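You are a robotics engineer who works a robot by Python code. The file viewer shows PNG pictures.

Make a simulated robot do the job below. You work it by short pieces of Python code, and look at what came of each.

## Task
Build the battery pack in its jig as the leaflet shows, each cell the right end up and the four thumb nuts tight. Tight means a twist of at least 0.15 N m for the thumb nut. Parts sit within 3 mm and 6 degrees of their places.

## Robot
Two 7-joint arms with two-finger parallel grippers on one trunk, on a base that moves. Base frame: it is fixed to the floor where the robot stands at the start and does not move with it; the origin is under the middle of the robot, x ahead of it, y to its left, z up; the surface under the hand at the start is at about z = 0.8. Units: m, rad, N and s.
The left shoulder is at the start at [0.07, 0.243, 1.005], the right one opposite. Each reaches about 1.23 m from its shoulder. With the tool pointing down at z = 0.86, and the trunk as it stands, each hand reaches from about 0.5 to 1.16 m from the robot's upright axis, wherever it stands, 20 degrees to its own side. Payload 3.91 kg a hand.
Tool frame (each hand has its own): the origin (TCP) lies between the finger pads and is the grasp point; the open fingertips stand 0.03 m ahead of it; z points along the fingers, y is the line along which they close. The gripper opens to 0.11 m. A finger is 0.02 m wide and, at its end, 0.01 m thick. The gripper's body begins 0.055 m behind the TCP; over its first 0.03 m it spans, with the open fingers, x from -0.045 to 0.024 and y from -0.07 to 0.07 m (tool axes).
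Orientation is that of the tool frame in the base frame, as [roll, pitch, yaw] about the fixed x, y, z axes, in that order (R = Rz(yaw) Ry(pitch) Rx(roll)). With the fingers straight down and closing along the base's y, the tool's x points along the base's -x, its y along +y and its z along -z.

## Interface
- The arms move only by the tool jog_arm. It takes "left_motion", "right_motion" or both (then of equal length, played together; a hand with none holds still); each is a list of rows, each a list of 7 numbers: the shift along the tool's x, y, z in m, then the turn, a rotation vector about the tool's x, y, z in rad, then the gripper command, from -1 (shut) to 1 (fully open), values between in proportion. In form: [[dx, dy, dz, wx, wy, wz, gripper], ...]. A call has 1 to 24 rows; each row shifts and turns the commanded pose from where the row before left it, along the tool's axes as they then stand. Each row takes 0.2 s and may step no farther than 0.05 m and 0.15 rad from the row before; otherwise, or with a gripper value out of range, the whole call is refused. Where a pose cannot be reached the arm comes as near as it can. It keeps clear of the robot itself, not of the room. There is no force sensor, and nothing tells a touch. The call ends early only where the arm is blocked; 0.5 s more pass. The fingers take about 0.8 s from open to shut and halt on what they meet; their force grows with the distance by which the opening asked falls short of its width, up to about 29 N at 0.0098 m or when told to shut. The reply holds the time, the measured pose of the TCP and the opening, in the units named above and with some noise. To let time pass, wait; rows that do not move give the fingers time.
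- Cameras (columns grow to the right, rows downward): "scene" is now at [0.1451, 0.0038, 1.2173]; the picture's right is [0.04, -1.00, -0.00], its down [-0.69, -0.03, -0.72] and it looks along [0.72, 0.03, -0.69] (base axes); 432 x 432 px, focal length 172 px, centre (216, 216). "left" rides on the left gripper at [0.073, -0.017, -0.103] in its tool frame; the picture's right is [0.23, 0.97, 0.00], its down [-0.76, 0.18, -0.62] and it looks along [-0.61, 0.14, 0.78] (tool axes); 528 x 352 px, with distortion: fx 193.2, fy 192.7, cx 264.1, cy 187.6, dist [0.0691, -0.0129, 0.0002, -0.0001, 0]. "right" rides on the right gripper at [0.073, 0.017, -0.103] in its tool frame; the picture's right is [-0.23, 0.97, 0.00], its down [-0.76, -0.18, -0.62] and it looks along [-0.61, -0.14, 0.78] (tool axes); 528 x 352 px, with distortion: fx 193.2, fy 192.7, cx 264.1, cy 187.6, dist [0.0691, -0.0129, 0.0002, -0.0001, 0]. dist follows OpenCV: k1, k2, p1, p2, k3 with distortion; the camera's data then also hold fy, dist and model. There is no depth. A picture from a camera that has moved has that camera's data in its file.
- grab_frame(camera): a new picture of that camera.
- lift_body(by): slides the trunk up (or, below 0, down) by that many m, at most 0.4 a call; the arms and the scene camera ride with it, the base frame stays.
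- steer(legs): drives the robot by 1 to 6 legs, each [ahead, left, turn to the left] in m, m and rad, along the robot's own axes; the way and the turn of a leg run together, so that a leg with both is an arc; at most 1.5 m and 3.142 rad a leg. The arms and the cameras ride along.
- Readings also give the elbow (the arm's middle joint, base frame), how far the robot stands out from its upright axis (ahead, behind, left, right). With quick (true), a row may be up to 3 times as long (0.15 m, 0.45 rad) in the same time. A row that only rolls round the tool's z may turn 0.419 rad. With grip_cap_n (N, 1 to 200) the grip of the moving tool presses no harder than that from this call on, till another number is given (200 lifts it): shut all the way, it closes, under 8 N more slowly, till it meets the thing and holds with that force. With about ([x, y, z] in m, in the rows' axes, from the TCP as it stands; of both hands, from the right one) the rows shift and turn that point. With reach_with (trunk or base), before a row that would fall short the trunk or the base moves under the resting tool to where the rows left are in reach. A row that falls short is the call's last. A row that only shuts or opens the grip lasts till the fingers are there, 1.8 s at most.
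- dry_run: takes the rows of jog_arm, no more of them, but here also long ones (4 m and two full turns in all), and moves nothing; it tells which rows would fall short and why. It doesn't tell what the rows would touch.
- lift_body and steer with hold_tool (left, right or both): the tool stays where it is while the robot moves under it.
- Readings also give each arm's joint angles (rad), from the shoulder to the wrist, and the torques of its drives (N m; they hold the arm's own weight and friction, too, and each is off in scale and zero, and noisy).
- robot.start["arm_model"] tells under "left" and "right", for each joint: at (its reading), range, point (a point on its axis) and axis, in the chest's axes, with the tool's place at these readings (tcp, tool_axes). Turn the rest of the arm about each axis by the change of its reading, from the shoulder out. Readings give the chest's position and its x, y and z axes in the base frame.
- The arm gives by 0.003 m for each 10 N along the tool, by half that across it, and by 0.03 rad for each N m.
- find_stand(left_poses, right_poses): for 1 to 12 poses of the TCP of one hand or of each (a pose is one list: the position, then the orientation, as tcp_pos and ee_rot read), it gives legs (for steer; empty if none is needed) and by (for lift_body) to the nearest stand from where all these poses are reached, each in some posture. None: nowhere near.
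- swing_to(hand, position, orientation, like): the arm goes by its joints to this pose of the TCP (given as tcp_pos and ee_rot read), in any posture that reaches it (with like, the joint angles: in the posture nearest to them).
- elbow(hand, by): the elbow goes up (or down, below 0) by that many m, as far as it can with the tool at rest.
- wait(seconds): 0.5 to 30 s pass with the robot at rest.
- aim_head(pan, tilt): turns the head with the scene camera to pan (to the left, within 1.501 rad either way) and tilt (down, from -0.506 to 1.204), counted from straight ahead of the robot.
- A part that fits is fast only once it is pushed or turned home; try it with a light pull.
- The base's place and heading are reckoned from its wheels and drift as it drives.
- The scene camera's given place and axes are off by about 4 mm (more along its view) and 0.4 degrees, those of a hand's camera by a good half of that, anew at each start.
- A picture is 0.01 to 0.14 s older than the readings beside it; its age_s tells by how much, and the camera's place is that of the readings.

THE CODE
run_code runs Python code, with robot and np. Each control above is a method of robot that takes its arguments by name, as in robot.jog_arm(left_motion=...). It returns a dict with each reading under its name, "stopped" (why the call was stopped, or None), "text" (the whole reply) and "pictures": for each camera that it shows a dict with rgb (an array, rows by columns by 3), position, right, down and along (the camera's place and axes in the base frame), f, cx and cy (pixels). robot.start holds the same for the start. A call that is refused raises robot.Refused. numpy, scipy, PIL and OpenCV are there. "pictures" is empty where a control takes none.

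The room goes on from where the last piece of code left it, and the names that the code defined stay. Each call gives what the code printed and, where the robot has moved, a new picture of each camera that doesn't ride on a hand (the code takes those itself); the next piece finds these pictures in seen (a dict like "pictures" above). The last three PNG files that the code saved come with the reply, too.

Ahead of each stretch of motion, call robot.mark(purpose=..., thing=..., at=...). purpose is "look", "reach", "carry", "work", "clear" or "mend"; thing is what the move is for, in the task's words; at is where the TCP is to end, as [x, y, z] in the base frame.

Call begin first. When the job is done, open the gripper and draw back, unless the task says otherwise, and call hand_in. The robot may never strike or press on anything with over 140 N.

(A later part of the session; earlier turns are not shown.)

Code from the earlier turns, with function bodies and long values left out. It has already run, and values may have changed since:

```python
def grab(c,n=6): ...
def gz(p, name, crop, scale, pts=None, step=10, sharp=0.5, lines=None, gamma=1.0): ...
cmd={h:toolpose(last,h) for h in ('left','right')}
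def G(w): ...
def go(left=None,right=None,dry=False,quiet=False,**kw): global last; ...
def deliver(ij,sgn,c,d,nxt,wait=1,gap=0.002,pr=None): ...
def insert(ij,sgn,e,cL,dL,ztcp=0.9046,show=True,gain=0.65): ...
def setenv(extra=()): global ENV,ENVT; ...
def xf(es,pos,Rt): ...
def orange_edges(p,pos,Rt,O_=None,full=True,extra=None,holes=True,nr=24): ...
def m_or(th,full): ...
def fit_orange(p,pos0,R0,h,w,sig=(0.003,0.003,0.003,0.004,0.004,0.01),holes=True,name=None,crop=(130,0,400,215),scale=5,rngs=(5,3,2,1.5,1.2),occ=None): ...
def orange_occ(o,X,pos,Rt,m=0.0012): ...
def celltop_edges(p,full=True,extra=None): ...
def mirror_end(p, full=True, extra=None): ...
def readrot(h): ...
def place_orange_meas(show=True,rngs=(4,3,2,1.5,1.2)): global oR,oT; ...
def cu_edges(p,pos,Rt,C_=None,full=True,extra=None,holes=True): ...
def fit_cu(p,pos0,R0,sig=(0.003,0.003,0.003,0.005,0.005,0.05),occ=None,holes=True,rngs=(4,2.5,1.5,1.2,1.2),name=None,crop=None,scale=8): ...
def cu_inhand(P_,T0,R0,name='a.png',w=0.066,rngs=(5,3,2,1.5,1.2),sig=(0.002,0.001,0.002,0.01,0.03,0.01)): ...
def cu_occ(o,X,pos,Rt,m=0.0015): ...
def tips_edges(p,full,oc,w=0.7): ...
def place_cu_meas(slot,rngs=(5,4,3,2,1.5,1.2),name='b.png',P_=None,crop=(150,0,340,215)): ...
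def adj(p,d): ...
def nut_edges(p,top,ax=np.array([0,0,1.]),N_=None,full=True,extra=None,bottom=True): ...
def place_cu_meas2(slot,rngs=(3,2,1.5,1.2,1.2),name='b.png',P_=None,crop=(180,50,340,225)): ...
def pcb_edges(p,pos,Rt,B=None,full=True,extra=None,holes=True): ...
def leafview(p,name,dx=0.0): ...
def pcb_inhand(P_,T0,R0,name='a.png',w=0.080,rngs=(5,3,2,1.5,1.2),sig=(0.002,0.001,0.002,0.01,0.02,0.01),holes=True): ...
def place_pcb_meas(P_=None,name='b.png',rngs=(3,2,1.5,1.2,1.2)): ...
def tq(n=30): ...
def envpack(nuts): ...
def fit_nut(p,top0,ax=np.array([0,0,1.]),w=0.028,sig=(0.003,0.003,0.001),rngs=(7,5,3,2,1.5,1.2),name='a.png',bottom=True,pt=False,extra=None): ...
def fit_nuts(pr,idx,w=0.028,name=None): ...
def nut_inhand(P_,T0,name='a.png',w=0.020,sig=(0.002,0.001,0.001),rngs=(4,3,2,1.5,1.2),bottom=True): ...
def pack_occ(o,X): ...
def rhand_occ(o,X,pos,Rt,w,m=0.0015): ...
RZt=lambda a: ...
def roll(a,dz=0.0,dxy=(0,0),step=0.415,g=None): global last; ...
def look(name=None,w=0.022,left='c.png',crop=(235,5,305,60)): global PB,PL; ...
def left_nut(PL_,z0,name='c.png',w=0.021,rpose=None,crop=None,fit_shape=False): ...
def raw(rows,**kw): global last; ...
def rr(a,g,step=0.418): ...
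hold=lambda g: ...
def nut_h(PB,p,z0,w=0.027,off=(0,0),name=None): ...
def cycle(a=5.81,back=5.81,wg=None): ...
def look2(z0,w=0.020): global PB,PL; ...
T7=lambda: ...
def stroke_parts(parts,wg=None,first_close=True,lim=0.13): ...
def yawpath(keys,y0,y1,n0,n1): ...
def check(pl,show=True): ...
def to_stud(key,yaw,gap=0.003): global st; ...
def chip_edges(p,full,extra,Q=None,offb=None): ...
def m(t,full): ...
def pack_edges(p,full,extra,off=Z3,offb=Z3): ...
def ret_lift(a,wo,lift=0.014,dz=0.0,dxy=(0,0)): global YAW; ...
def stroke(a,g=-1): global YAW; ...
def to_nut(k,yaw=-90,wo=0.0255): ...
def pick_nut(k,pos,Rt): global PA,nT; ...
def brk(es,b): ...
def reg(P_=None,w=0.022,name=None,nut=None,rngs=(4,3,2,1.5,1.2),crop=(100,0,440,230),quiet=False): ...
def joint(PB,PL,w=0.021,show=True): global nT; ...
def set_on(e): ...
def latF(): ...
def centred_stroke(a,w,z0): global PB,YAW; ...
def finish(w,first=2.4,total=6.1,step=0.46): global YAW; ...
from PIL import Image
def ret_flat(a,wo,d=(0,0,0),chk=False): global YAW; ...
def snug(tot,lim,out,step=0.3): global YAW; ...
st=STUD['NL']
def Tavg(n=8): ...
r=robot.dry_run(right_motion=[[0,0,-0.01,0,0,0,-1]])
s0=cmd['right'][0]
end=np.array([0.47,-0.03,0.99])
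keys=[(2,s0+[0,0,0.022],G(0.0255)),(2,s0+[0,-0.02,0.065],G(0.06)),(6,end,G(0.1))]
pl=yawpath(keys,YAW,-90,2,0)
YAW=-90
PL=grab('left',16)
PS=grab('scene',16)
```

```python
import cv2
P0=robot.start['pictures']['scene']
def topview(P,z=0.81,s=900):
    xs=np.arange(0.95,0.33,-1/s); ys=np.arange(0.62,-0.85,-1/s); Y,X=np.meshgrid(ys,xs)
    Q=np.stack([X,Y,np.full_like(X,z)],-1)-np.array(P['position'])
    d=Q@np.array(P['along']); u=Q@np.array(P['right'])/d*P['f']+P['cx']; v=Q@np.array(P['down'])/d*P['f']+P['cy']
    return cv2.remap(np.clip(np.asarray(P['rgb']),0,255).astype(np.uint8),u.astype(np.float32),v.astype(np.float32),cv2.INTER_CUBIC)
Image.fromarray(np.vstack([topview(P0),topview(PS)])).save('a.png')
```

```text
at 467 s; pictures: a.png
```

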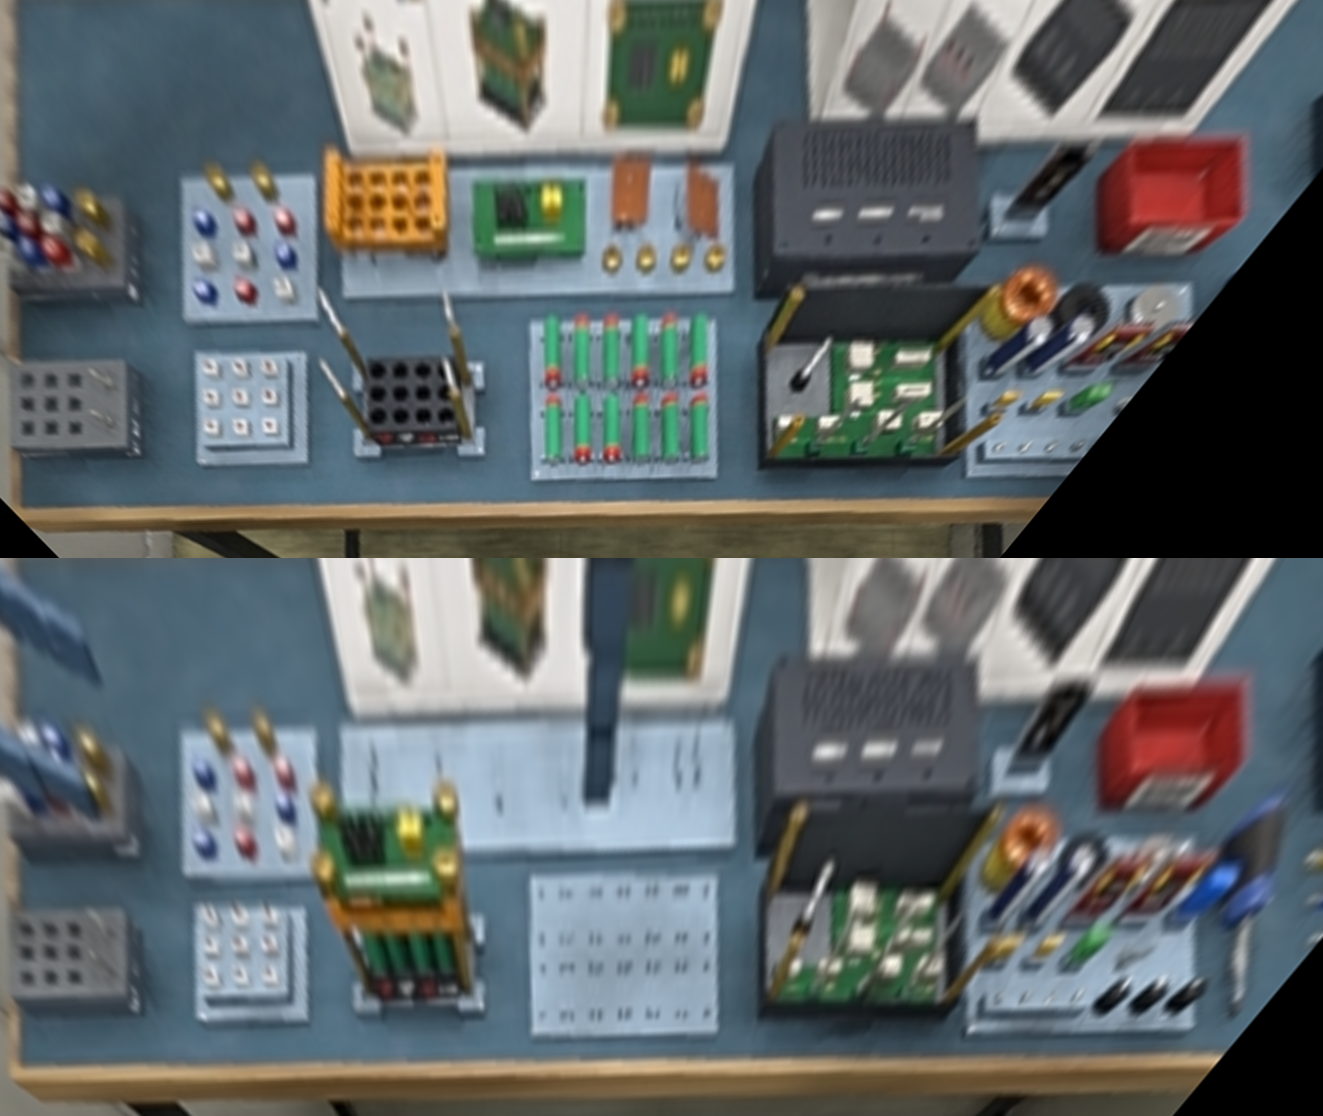

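Request:
hand_in()

```text
Handed in.
```

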